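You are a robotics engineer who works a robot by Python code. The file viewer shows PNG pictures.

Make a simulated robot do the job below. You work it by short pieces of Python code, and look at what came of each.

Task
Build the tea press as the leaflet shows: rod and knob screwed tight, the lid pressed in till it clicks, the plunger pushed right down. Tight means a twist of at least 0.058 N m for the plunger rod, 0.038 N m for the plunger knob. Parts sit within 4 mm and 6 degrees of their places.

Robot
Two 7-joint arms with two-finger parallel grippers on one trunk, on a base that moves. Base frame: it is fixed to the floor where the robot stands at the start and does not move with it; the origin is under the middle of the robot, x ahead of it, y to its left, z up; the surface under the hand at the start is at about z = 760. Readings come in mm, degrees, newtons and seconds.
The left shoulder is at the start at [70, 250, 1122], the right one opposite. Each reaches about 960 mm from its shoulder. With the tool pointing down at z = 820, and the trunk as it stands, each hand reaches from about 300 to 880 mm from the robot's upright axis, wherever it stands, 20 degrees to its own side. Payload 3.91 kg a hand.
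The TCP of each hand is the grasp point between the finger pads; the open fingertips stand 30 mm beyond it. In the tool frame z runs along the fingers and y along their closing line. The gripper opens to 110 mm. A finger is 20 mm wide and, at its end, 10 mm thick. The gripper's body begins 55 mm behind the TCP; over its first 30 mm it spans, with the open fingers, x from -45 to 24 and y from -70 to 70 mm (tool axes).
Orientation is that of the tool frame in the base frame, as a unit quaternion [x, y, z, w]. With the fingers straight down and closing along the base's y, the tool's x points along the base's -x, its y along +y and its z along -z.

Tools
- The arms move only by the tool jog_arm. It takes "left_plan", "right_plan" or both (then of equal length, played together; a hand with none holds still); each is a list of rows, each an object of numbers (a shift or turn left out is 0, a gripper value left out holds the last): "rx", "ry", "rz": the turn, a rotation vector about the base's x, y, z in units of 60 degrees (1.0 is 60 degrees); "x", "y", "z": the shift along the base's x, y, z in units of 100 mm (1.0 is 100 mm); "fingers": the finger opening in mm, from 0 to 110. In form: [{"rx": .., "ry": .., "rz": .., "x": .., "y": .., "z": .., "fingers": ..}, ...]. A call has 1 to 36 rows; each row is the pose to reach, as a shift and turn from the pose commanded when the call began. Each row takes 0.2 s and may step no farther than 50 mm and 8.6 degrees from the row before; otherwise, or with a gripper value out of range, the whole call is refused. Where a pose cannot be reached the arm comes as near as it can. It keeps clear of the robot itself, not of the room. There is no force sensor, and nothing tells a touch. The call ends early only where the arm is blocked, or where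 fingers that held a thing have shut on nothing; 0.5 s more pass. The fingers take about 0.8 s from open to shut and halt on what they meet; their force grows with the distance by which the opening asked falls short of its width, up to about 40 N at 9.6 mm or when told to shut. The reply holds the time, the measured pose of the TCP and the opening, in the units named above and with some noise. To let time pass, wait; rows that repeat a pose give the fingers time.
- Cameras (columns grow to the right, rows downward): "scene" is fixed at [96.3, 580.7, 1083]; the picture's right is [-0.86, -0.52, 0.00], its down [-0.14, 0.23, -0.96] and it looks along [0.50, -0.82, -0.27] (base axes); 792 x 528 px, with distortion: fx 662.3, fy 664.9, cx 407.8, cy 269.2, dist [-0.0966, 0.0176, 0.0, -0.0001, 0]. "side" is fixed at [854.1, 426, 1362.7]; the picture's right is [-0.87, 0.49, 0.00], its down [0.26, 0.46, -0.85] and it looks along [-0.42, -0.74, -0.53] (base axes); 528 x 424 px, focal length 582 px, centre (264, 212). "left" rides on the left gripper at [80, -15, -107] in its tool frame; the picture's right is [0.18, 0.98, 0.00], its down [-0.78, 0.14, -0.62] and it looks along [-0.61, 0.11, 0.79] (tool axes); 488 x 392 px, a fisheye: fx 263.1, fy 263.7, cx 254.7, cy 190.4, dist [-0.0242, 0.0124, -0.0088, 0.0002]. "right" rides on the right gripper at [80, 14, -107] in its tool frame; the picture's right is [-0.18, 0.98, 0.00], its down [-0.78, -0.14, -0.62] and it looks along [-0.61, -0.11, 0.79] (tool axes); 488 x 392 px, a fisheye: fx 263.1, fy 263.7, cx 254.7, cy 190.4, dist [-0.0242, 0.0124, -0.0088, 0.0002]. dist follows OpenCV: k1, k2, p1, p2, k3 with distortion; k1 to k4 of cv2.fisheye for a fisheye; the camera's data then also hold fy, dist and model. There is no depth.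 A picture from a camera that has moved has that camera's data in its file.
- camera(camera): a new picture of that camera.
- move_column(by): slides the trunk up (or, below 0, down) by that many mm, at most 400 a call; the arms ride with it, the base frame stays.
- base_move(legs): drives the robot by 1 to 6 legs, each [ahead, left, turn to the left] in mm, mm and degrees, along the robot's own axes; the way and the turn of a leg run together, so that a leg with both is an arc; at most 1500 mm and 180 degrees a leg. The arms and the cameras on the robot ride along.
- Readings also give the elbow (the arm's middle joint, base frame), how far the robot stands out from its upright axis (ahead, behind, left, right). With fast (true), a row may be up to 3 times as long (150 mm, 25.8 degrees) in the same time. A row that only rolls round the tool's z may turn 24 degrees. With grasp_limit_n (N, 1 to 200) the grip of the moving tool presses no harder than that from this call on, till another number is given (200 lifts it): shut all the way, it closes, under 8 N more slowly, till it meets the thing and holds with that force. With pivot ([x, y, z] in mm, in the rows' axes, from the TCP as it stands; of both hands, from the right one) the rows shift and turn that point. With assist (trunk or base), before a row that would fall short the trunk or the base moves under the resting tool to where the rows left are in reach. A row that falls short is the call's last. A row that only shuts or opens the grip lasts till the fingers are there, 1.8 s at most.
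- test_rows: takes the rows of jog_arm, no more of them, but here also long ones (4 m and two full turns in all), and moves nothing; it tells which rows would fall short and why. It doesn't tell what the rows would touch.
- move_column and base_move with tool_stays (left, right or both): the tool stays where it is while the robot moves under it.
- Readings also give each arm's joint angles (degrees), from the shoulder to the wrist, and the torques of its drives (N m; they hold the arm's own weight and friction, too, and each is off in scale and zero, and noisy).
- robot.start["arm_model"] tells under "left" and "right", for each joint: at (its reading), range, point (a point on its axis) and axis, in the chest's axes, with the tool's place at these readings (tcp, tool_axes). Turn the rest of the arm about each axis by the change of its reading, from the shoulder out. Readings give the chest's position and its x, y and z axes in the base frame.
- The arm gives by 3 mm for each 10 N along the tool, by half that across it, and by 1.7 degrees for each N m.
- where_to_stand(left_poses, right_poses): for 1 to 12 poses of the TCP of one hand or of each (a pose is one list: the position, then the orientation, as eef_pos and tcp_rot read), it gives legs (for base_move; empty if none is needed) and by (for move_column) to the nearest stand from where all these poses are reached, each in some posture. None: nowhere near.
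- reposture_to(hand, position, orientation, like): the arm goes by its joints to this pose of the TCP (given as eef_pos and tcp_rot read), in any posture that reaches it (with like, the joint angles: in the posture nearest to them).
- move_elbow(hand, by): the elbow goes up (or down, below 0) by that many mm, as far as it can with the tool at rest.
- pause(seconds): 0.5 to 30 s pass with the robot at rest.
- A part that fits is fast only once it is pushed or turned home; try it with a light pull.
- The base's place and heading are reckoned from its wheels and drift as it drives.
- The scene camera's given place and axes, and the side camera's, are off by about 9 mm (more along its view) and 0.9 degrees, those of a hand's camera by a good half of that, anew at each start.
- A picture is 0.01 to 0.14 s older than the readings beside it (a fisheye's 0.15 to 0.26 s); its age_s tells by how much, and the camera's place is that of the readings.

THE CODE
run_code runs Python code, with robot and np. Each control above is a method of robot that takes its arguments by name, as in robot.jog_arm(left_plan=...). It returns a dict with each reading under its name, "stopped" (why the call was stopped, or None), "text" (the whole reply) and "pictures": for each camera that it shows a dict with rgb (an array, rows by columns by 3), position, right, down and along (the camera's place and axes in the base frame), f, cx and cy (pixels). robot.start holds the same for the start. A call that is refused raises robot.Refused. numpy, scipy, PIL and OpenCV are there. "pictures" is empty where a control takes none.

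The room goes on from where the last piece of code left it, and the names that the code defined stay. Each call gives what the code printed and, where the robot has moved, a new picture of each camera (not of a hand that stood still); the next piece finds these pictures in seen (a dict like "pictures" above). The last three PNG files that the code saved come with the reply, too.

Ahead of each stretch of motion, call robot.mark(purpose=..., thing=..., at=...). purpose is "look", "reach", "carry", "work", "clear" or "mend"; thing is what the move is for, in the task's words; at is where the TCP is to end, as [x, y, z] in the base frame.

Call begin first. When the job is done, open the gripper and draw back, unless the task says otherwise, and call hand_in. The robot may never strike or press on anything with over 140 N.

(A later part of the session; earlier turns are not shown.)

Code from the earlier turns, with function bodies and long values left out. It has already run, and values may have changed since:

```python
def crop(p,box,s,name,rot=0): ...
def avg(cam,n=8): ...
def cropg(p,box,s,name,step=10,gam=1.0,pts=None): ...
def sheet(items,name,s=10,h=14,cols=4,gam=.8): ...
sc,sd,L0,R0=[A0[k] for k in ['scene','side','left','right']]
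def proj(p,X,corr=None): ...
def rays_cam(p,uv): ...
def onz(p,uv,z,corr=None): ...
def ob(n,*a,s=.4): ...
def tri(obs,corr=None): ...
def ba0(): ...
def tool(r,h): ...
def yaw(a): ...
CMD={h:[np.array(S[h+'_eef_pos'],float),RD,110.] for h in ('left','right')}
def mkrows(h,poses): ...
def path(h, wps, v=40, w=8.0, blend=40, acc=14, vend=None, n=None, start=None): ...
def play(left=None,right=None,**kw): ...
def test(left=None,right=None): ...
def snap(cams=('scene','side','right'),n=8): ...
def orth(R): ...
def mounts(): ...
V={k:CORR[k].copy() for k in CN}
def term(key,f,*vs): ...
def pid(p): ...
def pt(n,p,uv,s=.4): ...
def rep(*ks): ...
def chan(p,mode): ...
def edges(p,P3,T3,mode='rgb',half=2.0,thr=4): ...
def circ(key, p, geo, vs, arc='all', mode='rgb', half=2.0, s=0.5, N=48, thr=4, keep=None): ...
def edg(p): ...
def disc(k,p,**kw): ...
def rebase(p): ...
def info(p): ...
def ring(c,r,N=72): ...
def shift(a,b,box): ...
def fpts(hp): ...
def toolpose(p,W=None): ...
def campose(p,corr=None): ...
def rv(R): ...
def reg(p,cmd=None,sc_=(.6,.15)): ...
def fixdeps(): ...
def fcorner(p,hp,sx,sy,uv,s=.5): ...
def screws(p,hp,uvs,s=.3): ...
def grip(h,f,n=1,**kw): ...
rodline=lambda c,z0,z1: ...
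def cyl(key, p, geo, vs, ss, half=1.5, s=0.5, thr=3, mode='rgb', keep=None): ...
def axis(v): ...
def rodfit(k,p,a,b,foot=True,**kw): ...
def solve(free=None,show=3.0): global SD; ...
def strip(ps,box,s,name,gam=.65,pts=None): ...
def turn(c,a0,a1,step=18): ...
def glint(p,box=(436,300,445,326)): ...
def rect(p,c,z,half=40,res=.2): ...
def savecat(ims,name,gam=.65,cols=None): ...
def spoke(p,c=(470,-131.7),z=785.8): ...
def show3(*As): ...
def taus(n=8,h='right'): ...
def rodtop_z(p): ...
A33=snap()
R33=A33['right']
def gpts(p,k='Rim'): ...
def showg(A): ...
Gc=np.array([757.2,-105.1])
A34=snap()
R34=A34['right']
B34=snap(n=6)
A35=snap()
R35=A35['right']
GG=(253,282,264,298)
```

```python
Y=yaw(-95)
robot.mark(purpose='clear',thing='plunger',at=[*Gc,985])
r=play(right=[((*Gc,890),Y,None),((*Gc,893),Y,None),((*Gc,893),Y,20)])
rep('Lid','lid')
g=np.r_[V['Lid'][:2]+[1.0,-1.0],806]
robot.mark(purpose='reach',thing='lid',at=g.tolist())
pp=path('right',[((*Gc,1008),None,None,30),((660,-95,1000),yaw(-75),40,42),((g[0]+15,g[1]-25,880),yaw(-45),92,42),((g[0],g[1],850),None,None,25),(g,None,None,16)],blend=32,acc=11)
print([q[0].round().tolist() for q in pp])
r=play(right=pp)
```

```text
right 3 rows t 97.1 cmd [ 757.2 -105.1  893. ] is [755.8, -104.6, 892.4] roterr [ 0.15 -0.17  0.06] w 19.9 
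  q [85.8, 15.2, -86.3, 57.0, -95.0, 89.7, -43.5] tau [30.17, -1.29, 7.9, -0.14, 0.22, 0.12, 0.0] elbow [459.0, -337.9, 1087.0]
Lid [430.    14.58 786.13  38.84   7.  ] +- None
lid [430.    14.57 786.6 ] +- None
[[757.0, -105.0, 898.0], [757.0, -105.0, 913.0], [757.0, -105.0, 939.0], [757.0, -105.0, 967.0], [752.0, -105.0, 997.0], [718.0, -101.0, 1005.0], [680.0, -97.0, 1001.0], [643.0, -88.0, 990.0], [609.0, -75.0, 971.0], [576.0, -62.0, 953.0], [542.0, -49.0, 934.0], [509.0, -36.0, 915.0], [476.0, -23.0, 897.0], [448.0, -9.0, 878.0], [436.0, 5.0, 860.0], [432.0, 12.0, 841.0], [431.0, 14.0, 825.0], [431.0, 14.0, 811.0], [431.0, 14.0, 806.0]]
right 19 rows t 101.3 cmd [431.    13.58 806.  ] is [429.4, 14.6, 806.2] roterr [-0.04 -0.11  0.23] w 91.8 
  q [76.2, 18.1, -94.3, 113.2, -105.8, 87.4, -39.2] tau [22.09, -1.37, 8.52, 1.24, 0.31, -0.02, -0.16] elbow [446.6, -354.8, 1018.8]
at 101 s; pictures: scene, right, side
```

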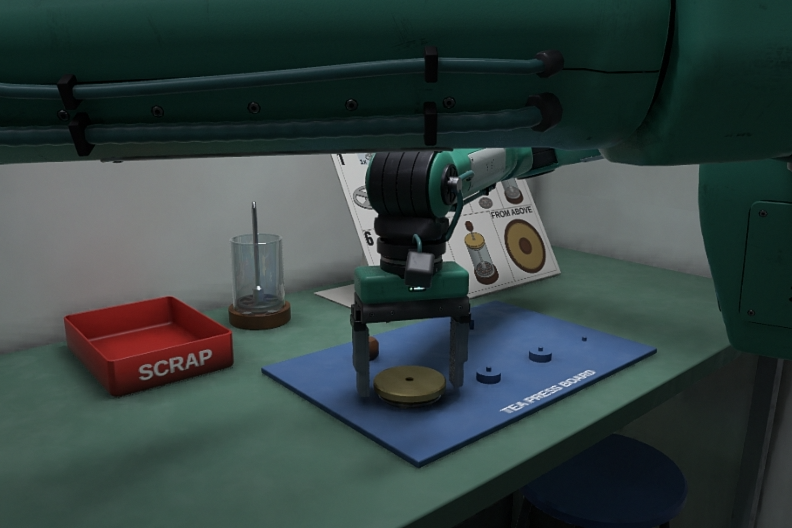

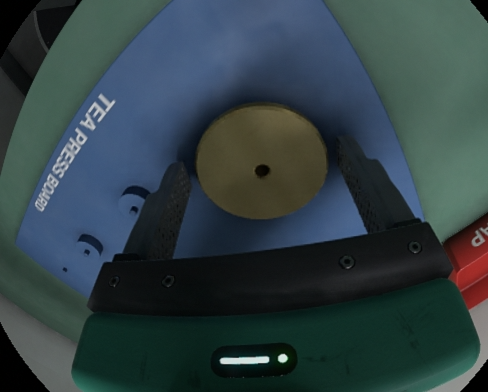

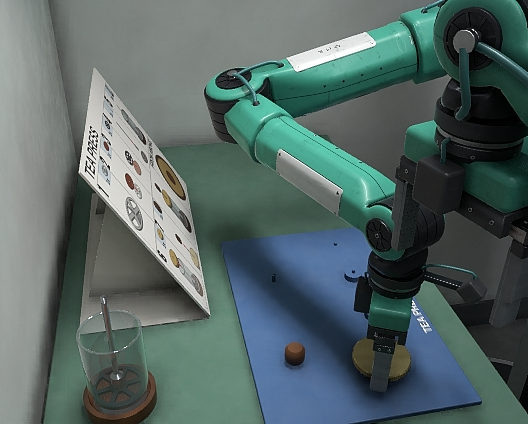

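```python
A36=snap(n=12);R36=A36['right'];reg(R36,sc_=(1.2,.15))
solve([R36['key']])
for hf in (3,1.2):
    circ('Lid',R36,lambda V:(V['Lid'][:3],V['Lid'][3]),['Lid'],'far',mode='rb',half=hf); solve([R36['key']])
t,R=toolpose(R36);print('in tool',(V['Lid'][:3]-t)@R,V[R36['key']])
V['Rod36']=np.array([755.3,-103.5,790.3,0,0]);term('Rod36',lambda V:np.r_[(V['Rod36'][2]-790.3)/.1,V['Rod36'][3:]/.5,(V['Rod36'][:2]-V['Rim'][:2])/1],'Rod36','Rim')
for hf in (1.8,1.1):
    rodfit('Rod36',A36['scene'],103,130,foot=False,half=hf);rodfit('Rod36',A36['side'],70,130,foot=False,half=hf);solve(['Rod36'])
rep('Rod36');print('tip',V['Rod36'][:3]+axis(V['Rod36'])*143.8)
cropg(R36,(150,70,400,260),5,'a.png',gam=.7,pts=edg(R36)+[proj(R36,V['lid']),proj(R36,V['knob']),proj(R36,V['meshpin'])])
cropg(A36['scene'],(345,290,475,425),8,'b.png',gam=.6,pts=[proj(sc,fpts(R36))])
cropg(A36['side'],(55,270,175,424),7,'c.png',gam=.8,pts=edg(A36['side'])+[proj(sd,V['Rod36'][:3]+axis(V['Rod36'])*143.8)])
```

```text
cost 2.2 n 12 its 3
cost 7.7 n 45 its 3
cost 7.3 n 45 its 1
in tool [-0.81  0.4  21.67] [-1.86  1.31  1.8  -0.06 -0.02  0.09]
cost 4.3 n 44 its 4
cost 2.7 n 44 its 2
Rod36 [ 756.08 -103.4   790.3    -0.11    0.04] +- [0.51 0.69 0.1  0.27 0.34]
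tip [ 755.79 -103.3   934.1 ]
at 101 s; pictures: a.png, b.png, c.png
```

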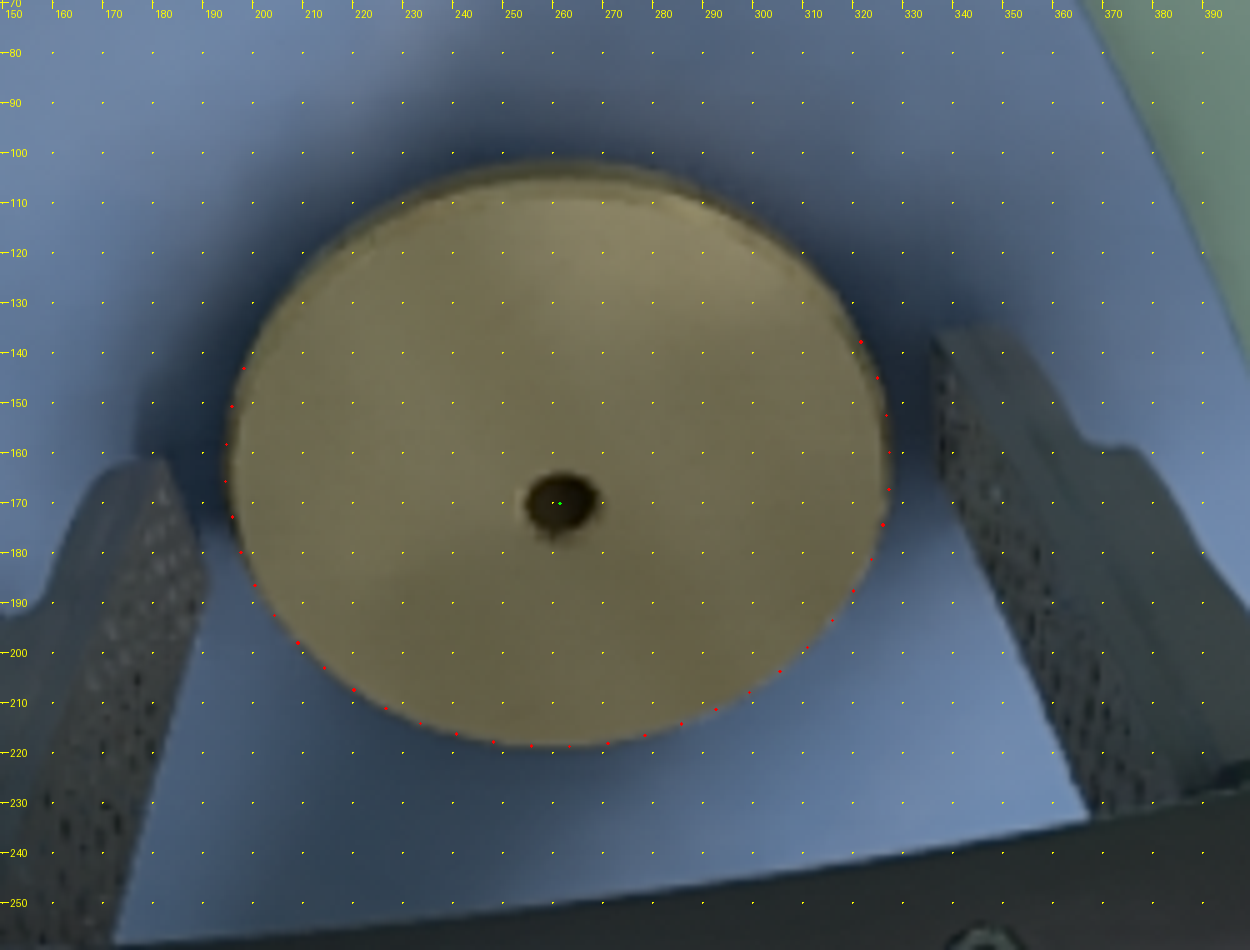

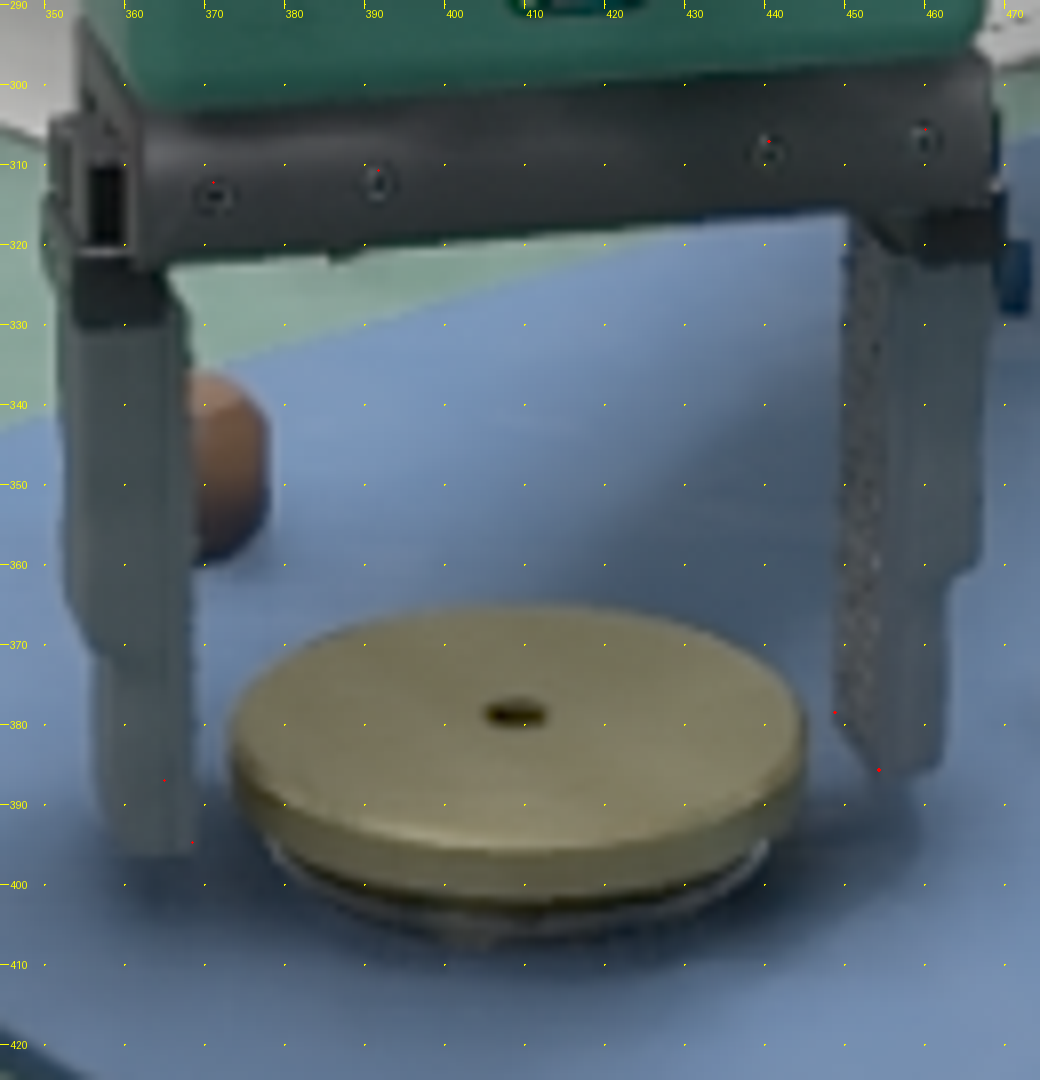

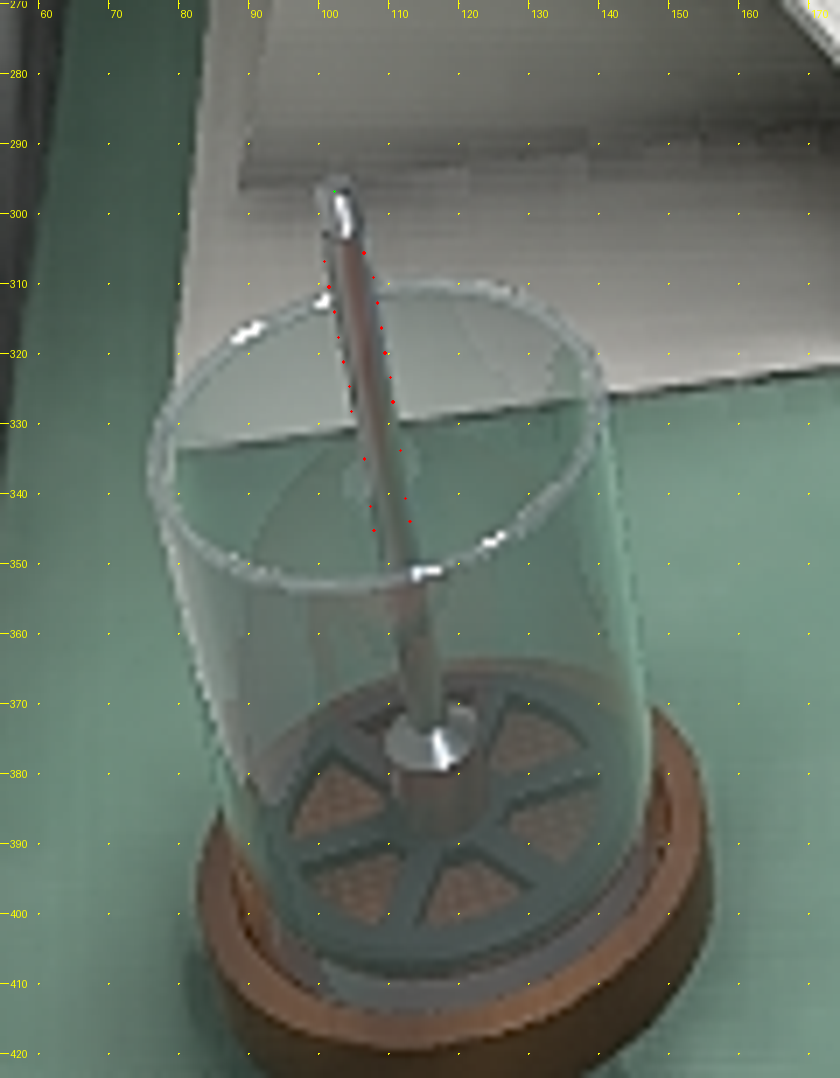

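```python
r=grip('right',0,grasp_limit_n=200)
if 72<r['right_gripper_width']<80:
    Gc=np.array([757.1,-104.4]);g=CMD['right'][0]
    robot.mark(purpose='carry',thing='lid',at=[*Gc,911])
    pp=path('right',[(g+[0,0,50],None,None,22),((660,-75,1003),None,None,40),((*Gc,1003),None,None,28),((*Gc,979),None,None,12)],blend=40,acc=10)
    r=play(right=pp)
```

```text
right 1 rows t 102.3 cmd [431.    13.58 806.  ] is [429.5, 14.4, 806.4] roterr [-0.17  0.19  0.23] w 74.9 
  q [76.2, 18.1, -94.3, 113.1, -105.5, 87.5, -39.3] tau [22.06, -2.32, 8.36, 1.52, 0.19, -0.07, -0.04] elbow [446.6, -354.8, 1018.8]
right 17 rows t 106.2 cmd [ 757.1 -104.4  979. ] is [756.1, -105.0, 977.9] roterr [-0.17  0.19  0.23] w 74.9 
  q [91.9, 14.6, -83.7, 56.0, -92.5, 96.6, -93.9] tau [30.74, -1.78, 7.57, -0.67, 0.28, 0.07, 0.07] elbow [463.7, -332.4, 1131.1]
at 106 s; pictures: scene, right, side
```

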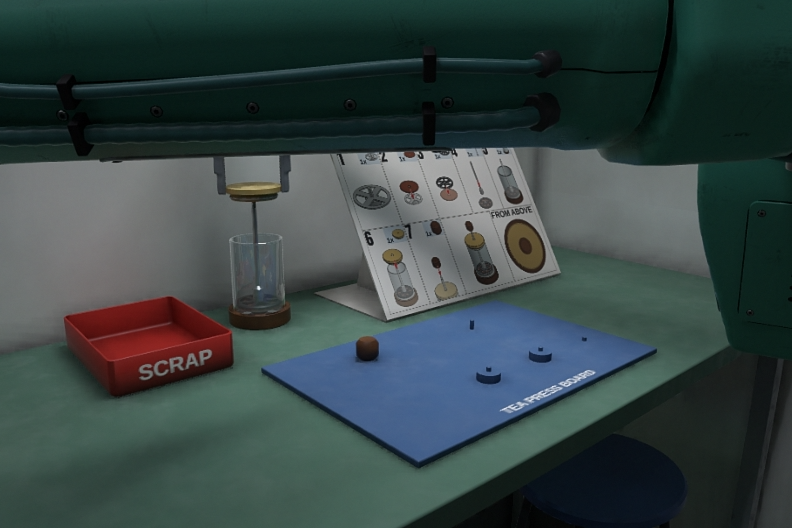

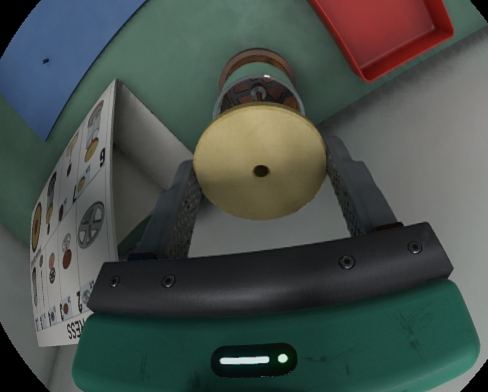

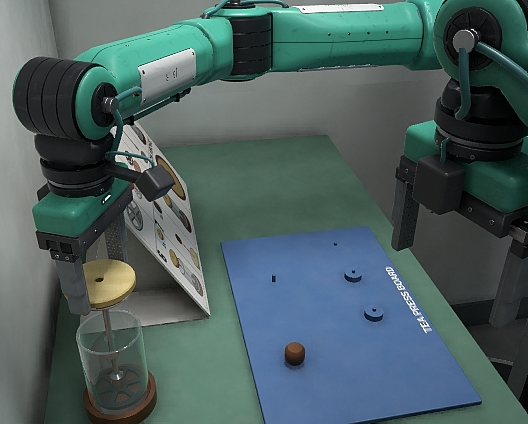

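```python
A37=snap(n=12);R37=A37['right'];reg(R37,sc_=(1.2,.15));solve([R37['key']])
t,R=toolpose(R37)
V['L37']=np.r_[t+R@[-.8,0,20.5],38.84,8];term('L37r',lambda V:(V['L37'][3:]-[38.84,8])/[.1,1],'L37')
def blob(p,uv,h,ch=None):
    u,v=int(round(uv[0])),int(round(uv[1]));a=p['f32'][v-h:v+h+1,u-h:u+h+1].mean(2);bg=np.median(np.r_[a[0],a[-1],a[:,0],a[:,-1]]);w=np.clip((bg*.85-a)/(bg*.85-a.min())*1.6,0,1);yy,xx=np.mgrid[v-h:v+h+1,u-h:u+h+1]
    return np.array([(w*xx).sum(),(w*yy).sum()])/w.sum()
h1=blob(R37,(261.5,170),11);h2=blob(A37['side'],proj(sd,V['L37'][:3])[0],7);print(h1,h2,blob(R36,(261.5,170),11))
for p,h in ((R37,h1),(A37['side'],h2)): term(f'hole {pid(p)}',lambda V,p=p,h=h:(proj(p,V['L37'][:3]+[0,0,.2],V)[0]-h)/.25,'L37',p['name'])
for hf in (2.5,1.2):
    circ('L37',R37,lambda V:(V['L37'][:3],V['L37'][3]),['L37'],'far',mode='rb',half=hf)
    circ('L37',A37['side'],lambda V:(V['L37'][:3],V['L37'][3]),['L37'],'far',mode='rb',half=hf)
    circ('L37',A37['scene'],lambda V:(V['L37'][:3],V['L37'][3]),['L37'],'far',mode='rb',half=hf)
    circ('Rimo',R37,lambda V:(V['Rim'][:3],V['Rim'][3]),['Rim'],half=min(hf,1.8),thr=2,keep=lambda uv:uv[:,1]<112,N=72)
    circ('GBt',R37,lambda V:(np.r_[V['G'][:2],V['GB'][2]],V['GB'][1]),['G','GB'],half=hf,keep=lambda uv:uv[:,1]<66,N=72)
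    solve(['L37',R37['key']])
tip=V['Rod36'][:3]+axis(V['Rod36'])*143.8
rep('L37',R37['key']);print(V['L37'][:3]-tip);t,R=toolpose(R37);print('in tool',(V['L37'][:3]-t)@R)
ln=rodline(tip,900,960)
cropg(R37,(170,30,350,230),6,'a.png',gam=.7,pts=edg(R37))
cropg(A37['side'],(55,240,165,360),10,'b.png',gam=.8,pts=edg(A37['side'])+[proj(sd,ln)])
cropg(A37['scene'],(205,165,305,250),13,'c.png',gam=.8,pts=edg(A37['scene'])+[proj(sc,ln),proj(sc,ring([*tip[:2],V['L37'][2]-4],39.2))])
```

```text
cost 2.8 n 12 its 3
[261.1  171.57] [ 98.63 279.45] [262.06 170.7 ]
cost 52.6 n 140 its 3
cost 38.0 n 136 its 3
  big hole right42 [-1.01 -3.19]
L37 [ 755.81 -104.12  957.9    38.88    8.  ] +- [0.14 0.2  0.15 0.09 1.  ]
Tright42 [-1.54  0.53 -0.81 -0.09  0.1   0.03] +- [0.15 0.17 0.26 0.07 0.06 0.11]
[ 0.01 -0.83 23.8 ]
in tool [-0.36  0.05 20.29]
at 106 s; pictures: a.png, b.png, c.png
```

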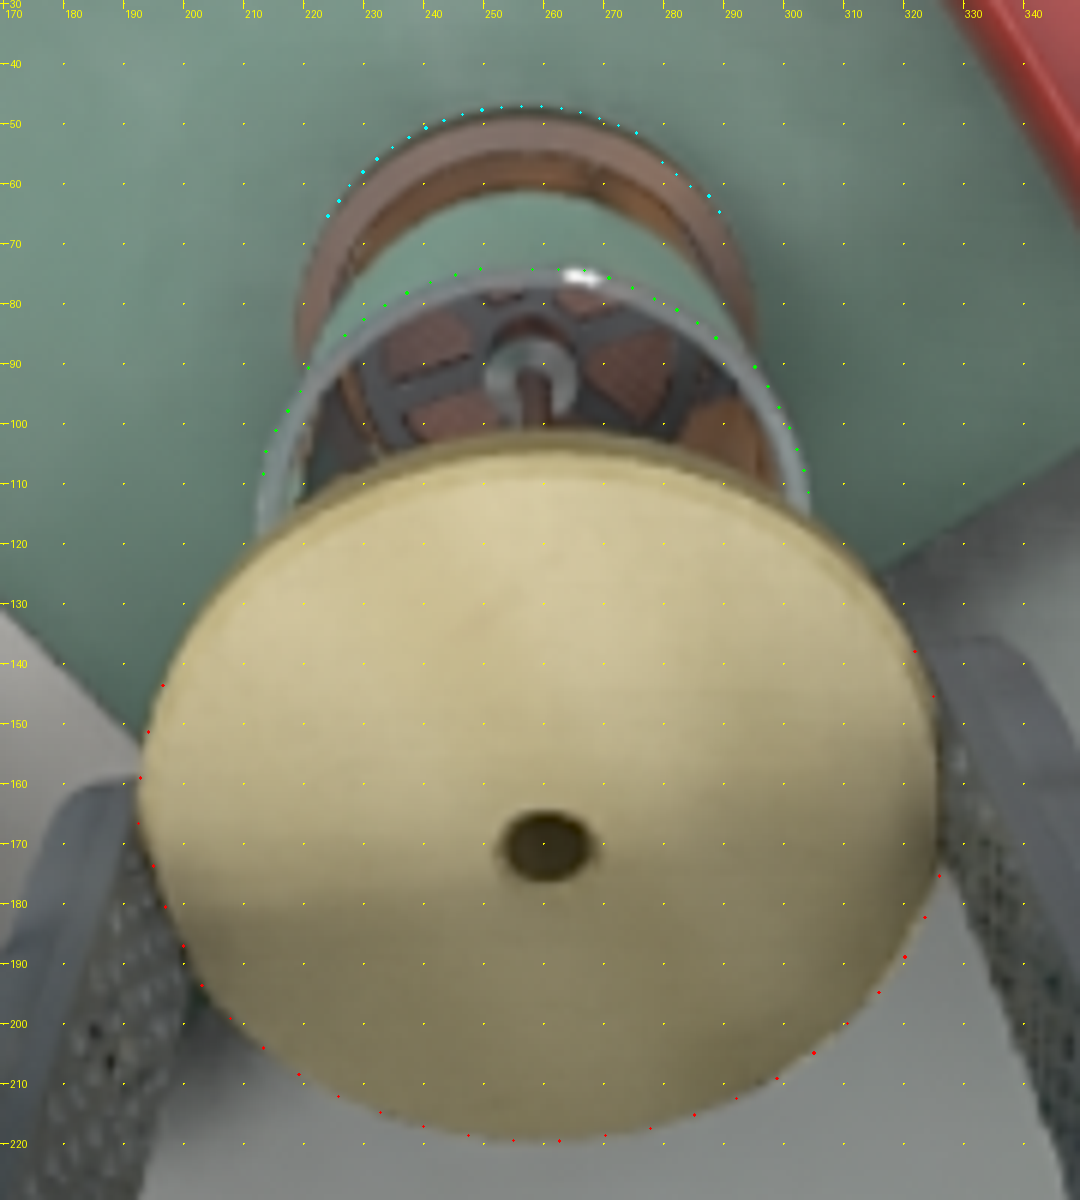

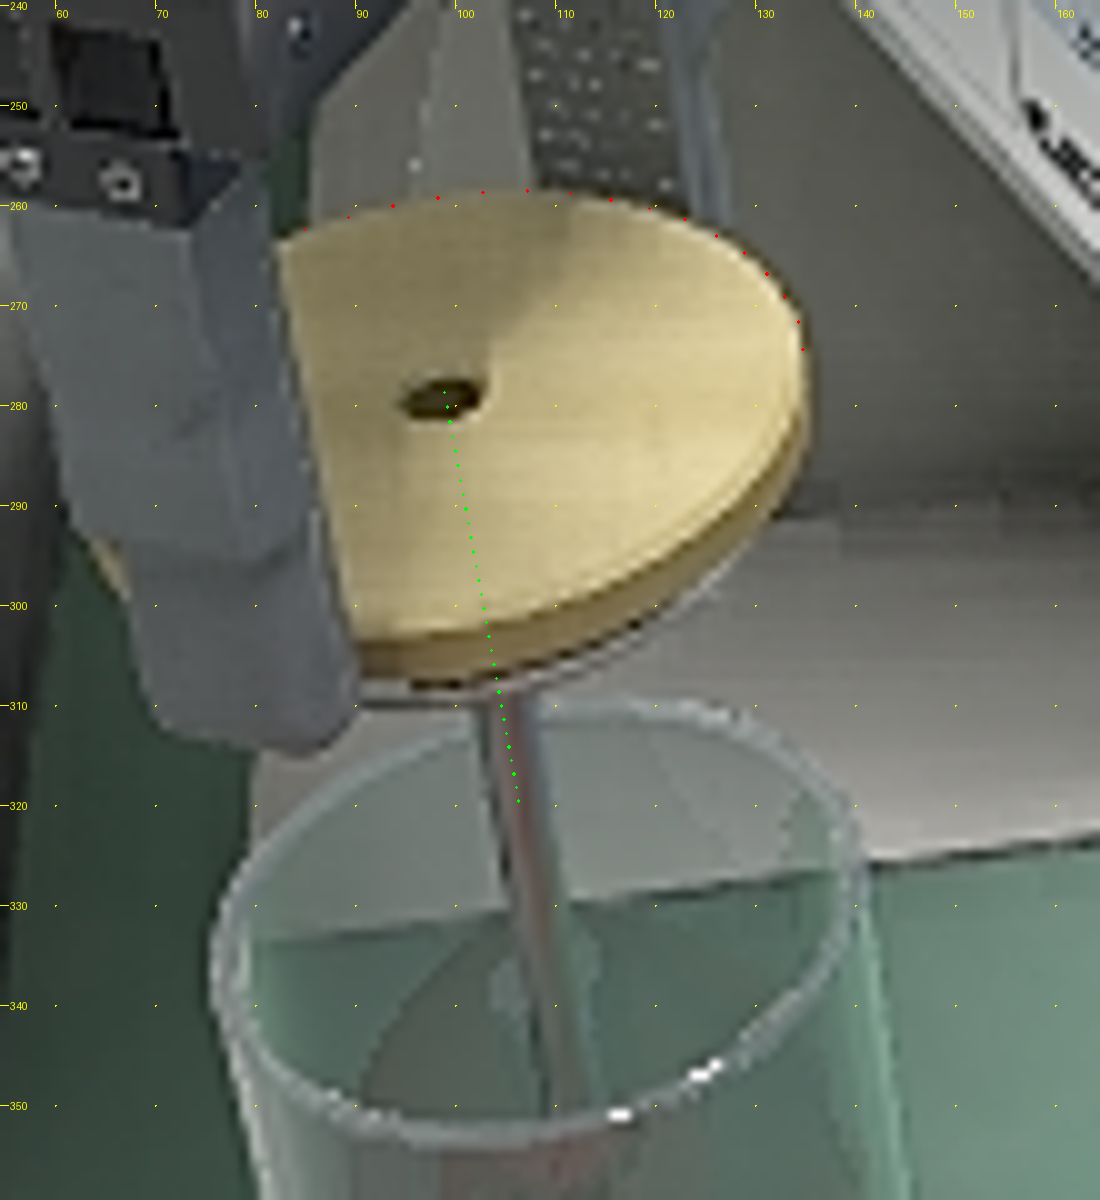

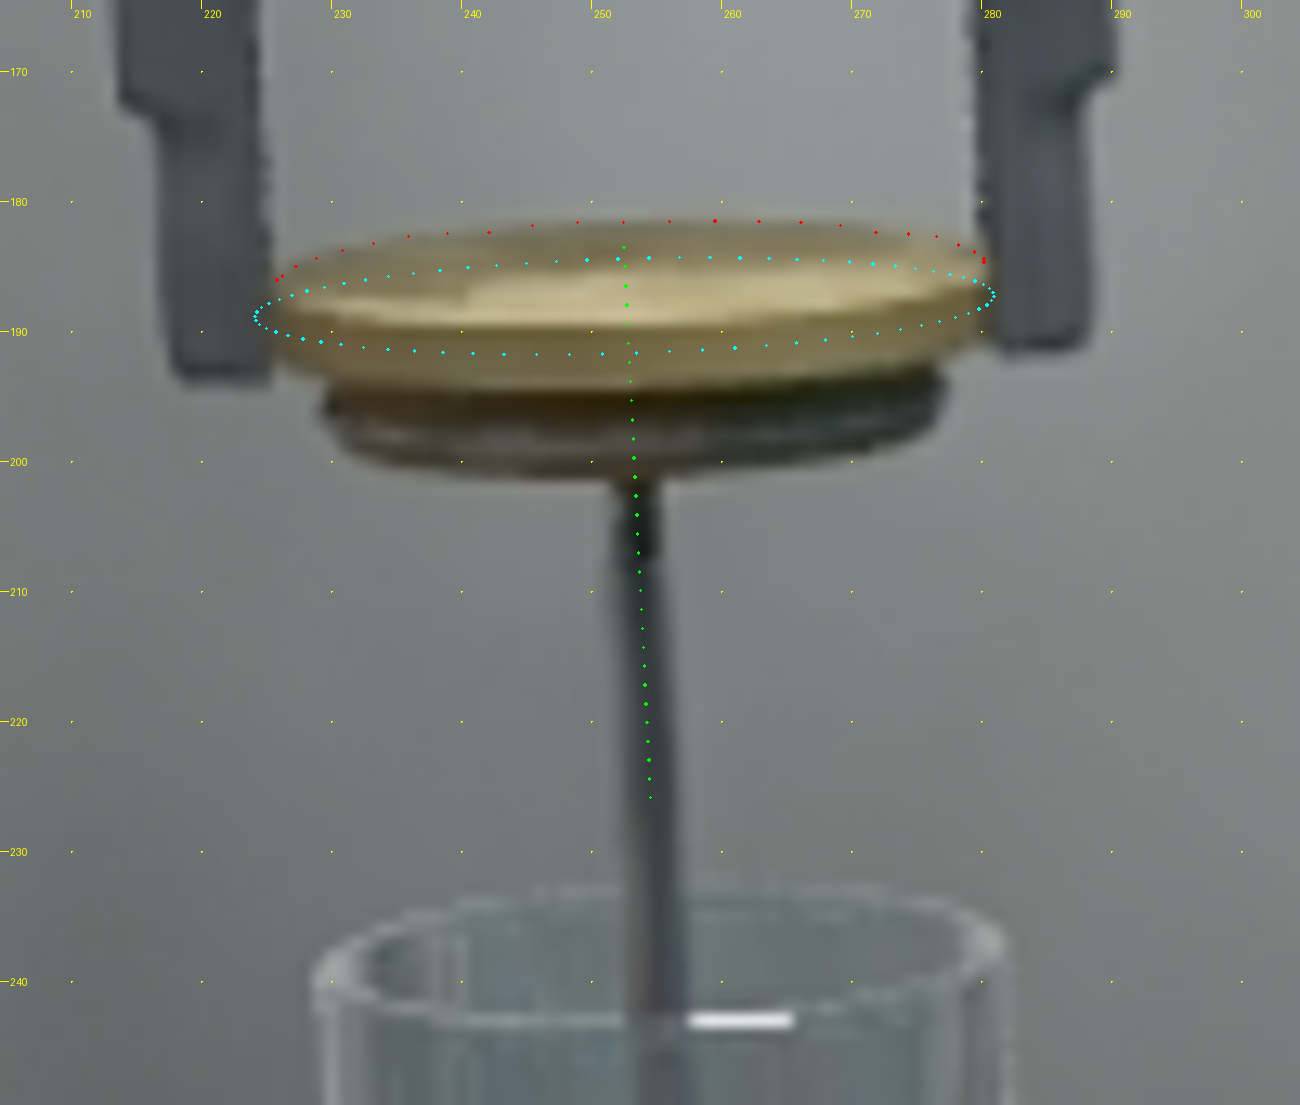

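```python
Gc=np.array([756.8,-104.1])
r=play(right=path('right',[((*Gc,975),None,None,4),((*Gc,958),None,None,6),((756.6,-104.5,924),None,None,11)],blend=4,acc=5))
```

```text
right 9 rows t 108.3 cmd [ 756.6 -104.5  924. ] is [755.2, -103.5, 922.5] roterr [-0.17  0.19  0.23] w 74.9 
  q [87.9, 15.1, -85.2, 57.0, -94.2, 92.5, -93.4] tau [30.86, -1.68, 7.61, -0.23, 0.15, 0.04, -0.11] elbow [462.0, -333.1, 1102.6]
at 108 s; pictures: scene, right, side
```

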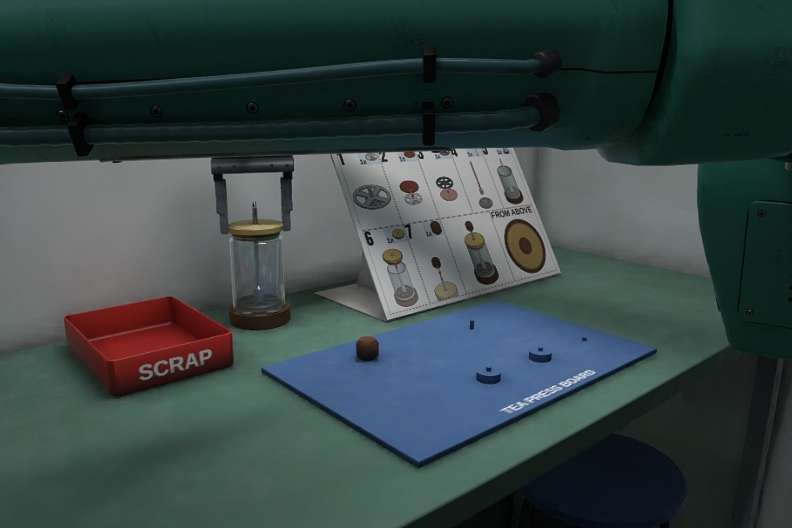

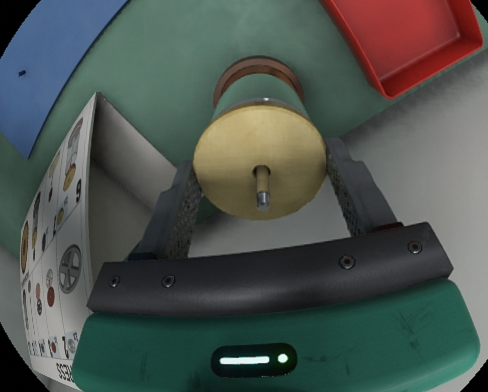

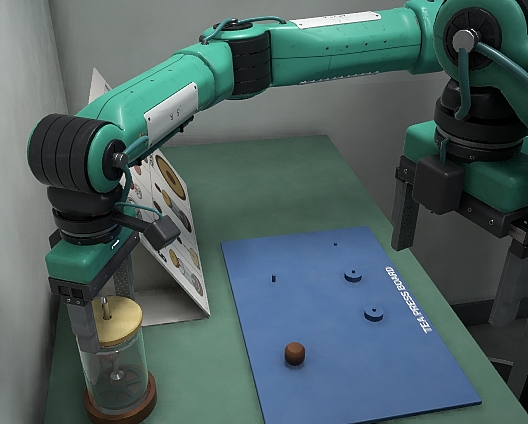

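```python
def lidfit(A,k,z=20.3,held=True):
    p=A['right']
    if held: t,R=toolpose(p);V[k]=np.r_[t+R@[-.4,0,z],38.84,8]
    else: V[k]=np.r_[z,38.84,8]
    term(k+'r',lambda V:(V[k][3:]-[38.86,8])/[.05,1],k)
    for hf in (3,1.2):
        for q in ([p] if held else [])+[A['side'],A['scene']]: circ(k,q,lambda V:(V[k][:3],V[k][3]),[k],'far',mode='rb',half=hf)
        if held: circ('GBt',p,lambda V:(np.r_[V['G'][:2],V['GB'][2]],V['GB'][1]),['G','GB'],half=hf,keep=lambda uv:uv[:,1]<85,N=72)
        solve([k]+([p['key']] if held else []))
    rep(k);print('lid-rim',V[k][:3]-V['Rim'][:3])
    if held: t,R=toolpose(p);print('in tool',(V[k][:3]-t)@R,'tool',t)
A38=snap(n=12);R38=A38['right'];reg(R38,sc_=(1.5,.15));solve([R38['key']]);lidfit(A38,'L38')
showg(A38);cropg(A38['scene'],(205,190,305,265),13,'c.png',gam=.8,pts=gpts(sc))
```

```text
cost 2.3 n 12 its 2
cost 38.9 n 110 its 2
cost 21.5 n 104 its 2
L38 [ 754.28 -102.83  902.87   38.85    8.  ] +- [0.18 0.25 0.16 0.05 1.  ]
lid-rim [-0.88  0.76 20.61]
in tool [ 0.02  0.09 20.  ] tool [ 754.28 -102.89  922.87]
at 108 s; pictures: a.png, b.png, c.png
```

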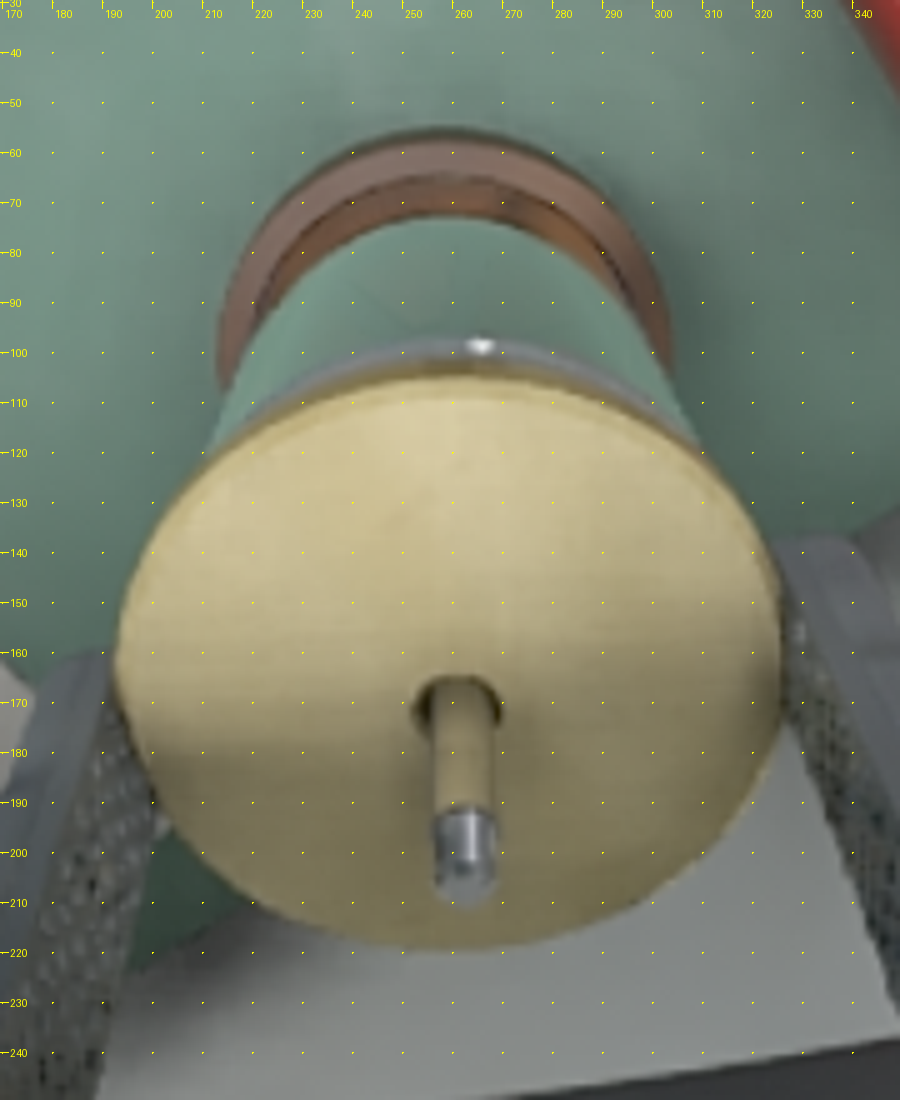

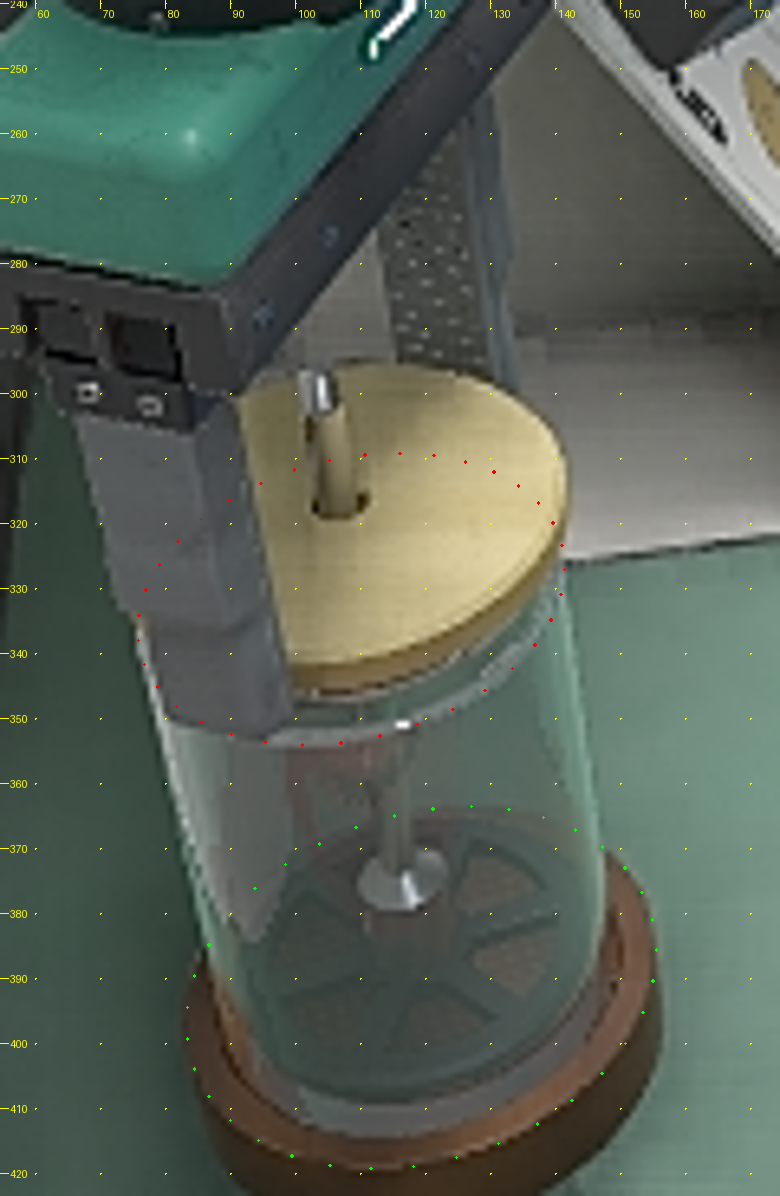

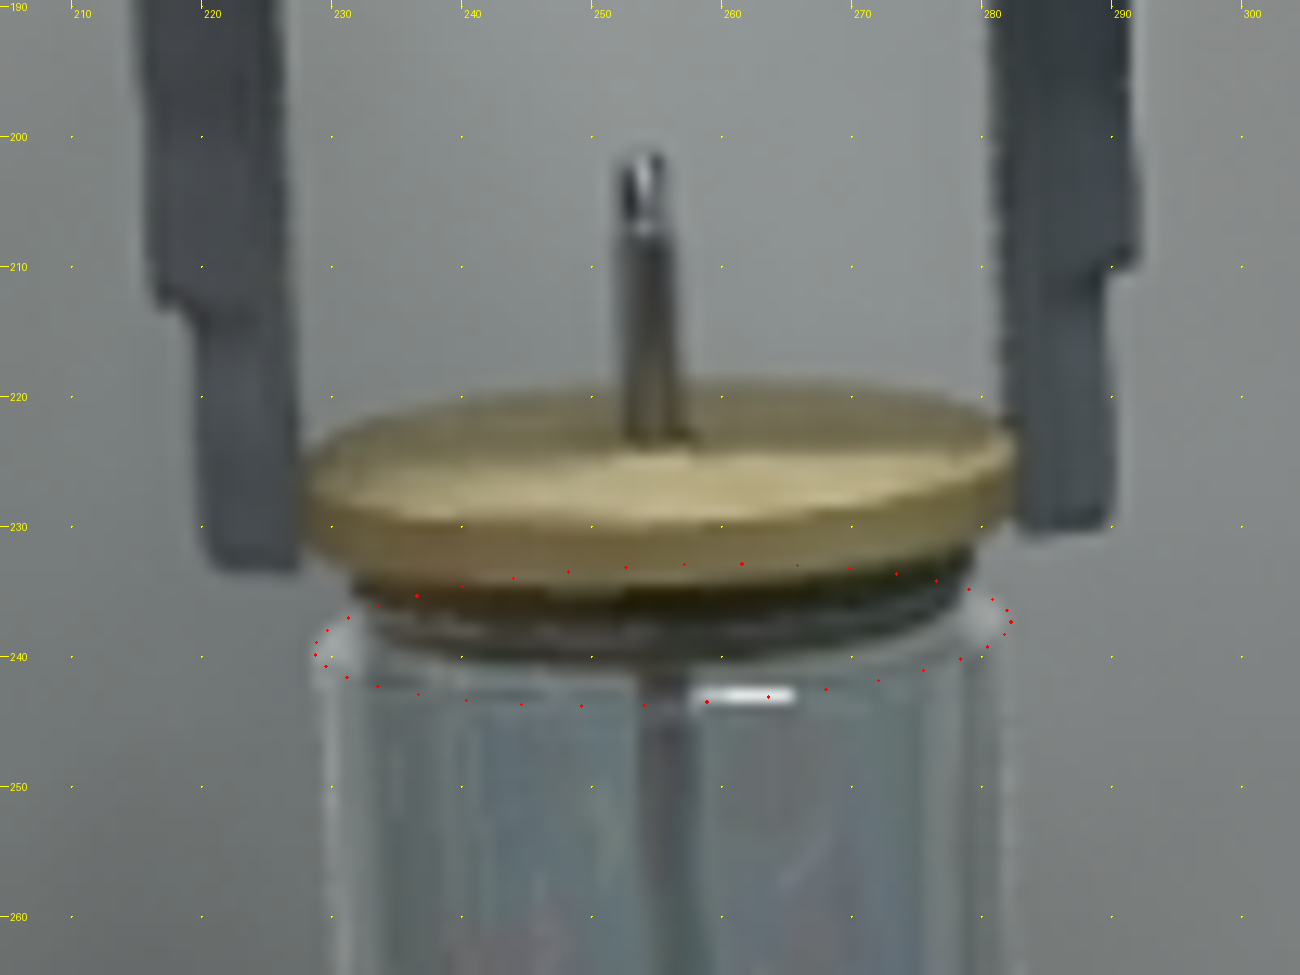

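```python
Gc=np.array([757.2,-105.0])
robot.mark(purpose='work',thing='lid',at=[*Gc,911])
r=play(right=path('right',[((*Gc,922.5),None,None,3),((*Gc,903),None,None,3.5)],blend=1,acc=4))
A39=snap(n=12);R39=A39['right'];reg(R39,(CMD['right'][0]+[0,0,9],CMD['right'][1]),sc_=(3,.25));solve([R39['key']]);lidfit(A39,'L39')
showg(A39);cropg(A39['scene'],(205,190,305,265),13,'c.png',gam=.8,pts=gpts(sc))
```

```text
right 7 rows t 109.9 cmd [ 757.2 -105.   903. ] is [754.9, -103.5, 910.3] roterr [-0.04 -0.11  0.33] w 74.4 
  q [87.0, 14.9, -85.5, 56.5, -94.7, 91.3, -93.9] tau [21.67, -2.6, 3.78, -0.95, 0.02, -0.55, -0.07] elbow [462.8, -334.4, 1098.4]
cost 1.7 n 12 its 3
cost 41.5 n 106 its 4
  big c GBt all right48 1.7782121087166416
cost 17.1 n 100 its 2
L39 [ 754.83 -103.32  891.33   38.84    8.  ] +- [0.18 0.25 0.16 0.05 1.  ]
lid-rim [-0.32  0.27  9.06]
in tool [ 0.18  0.09 19.32] tool [ 754.89 -103.52  910.65]
at 110 s; pictures: scene, right, side, a.png, b.png, c.png
```

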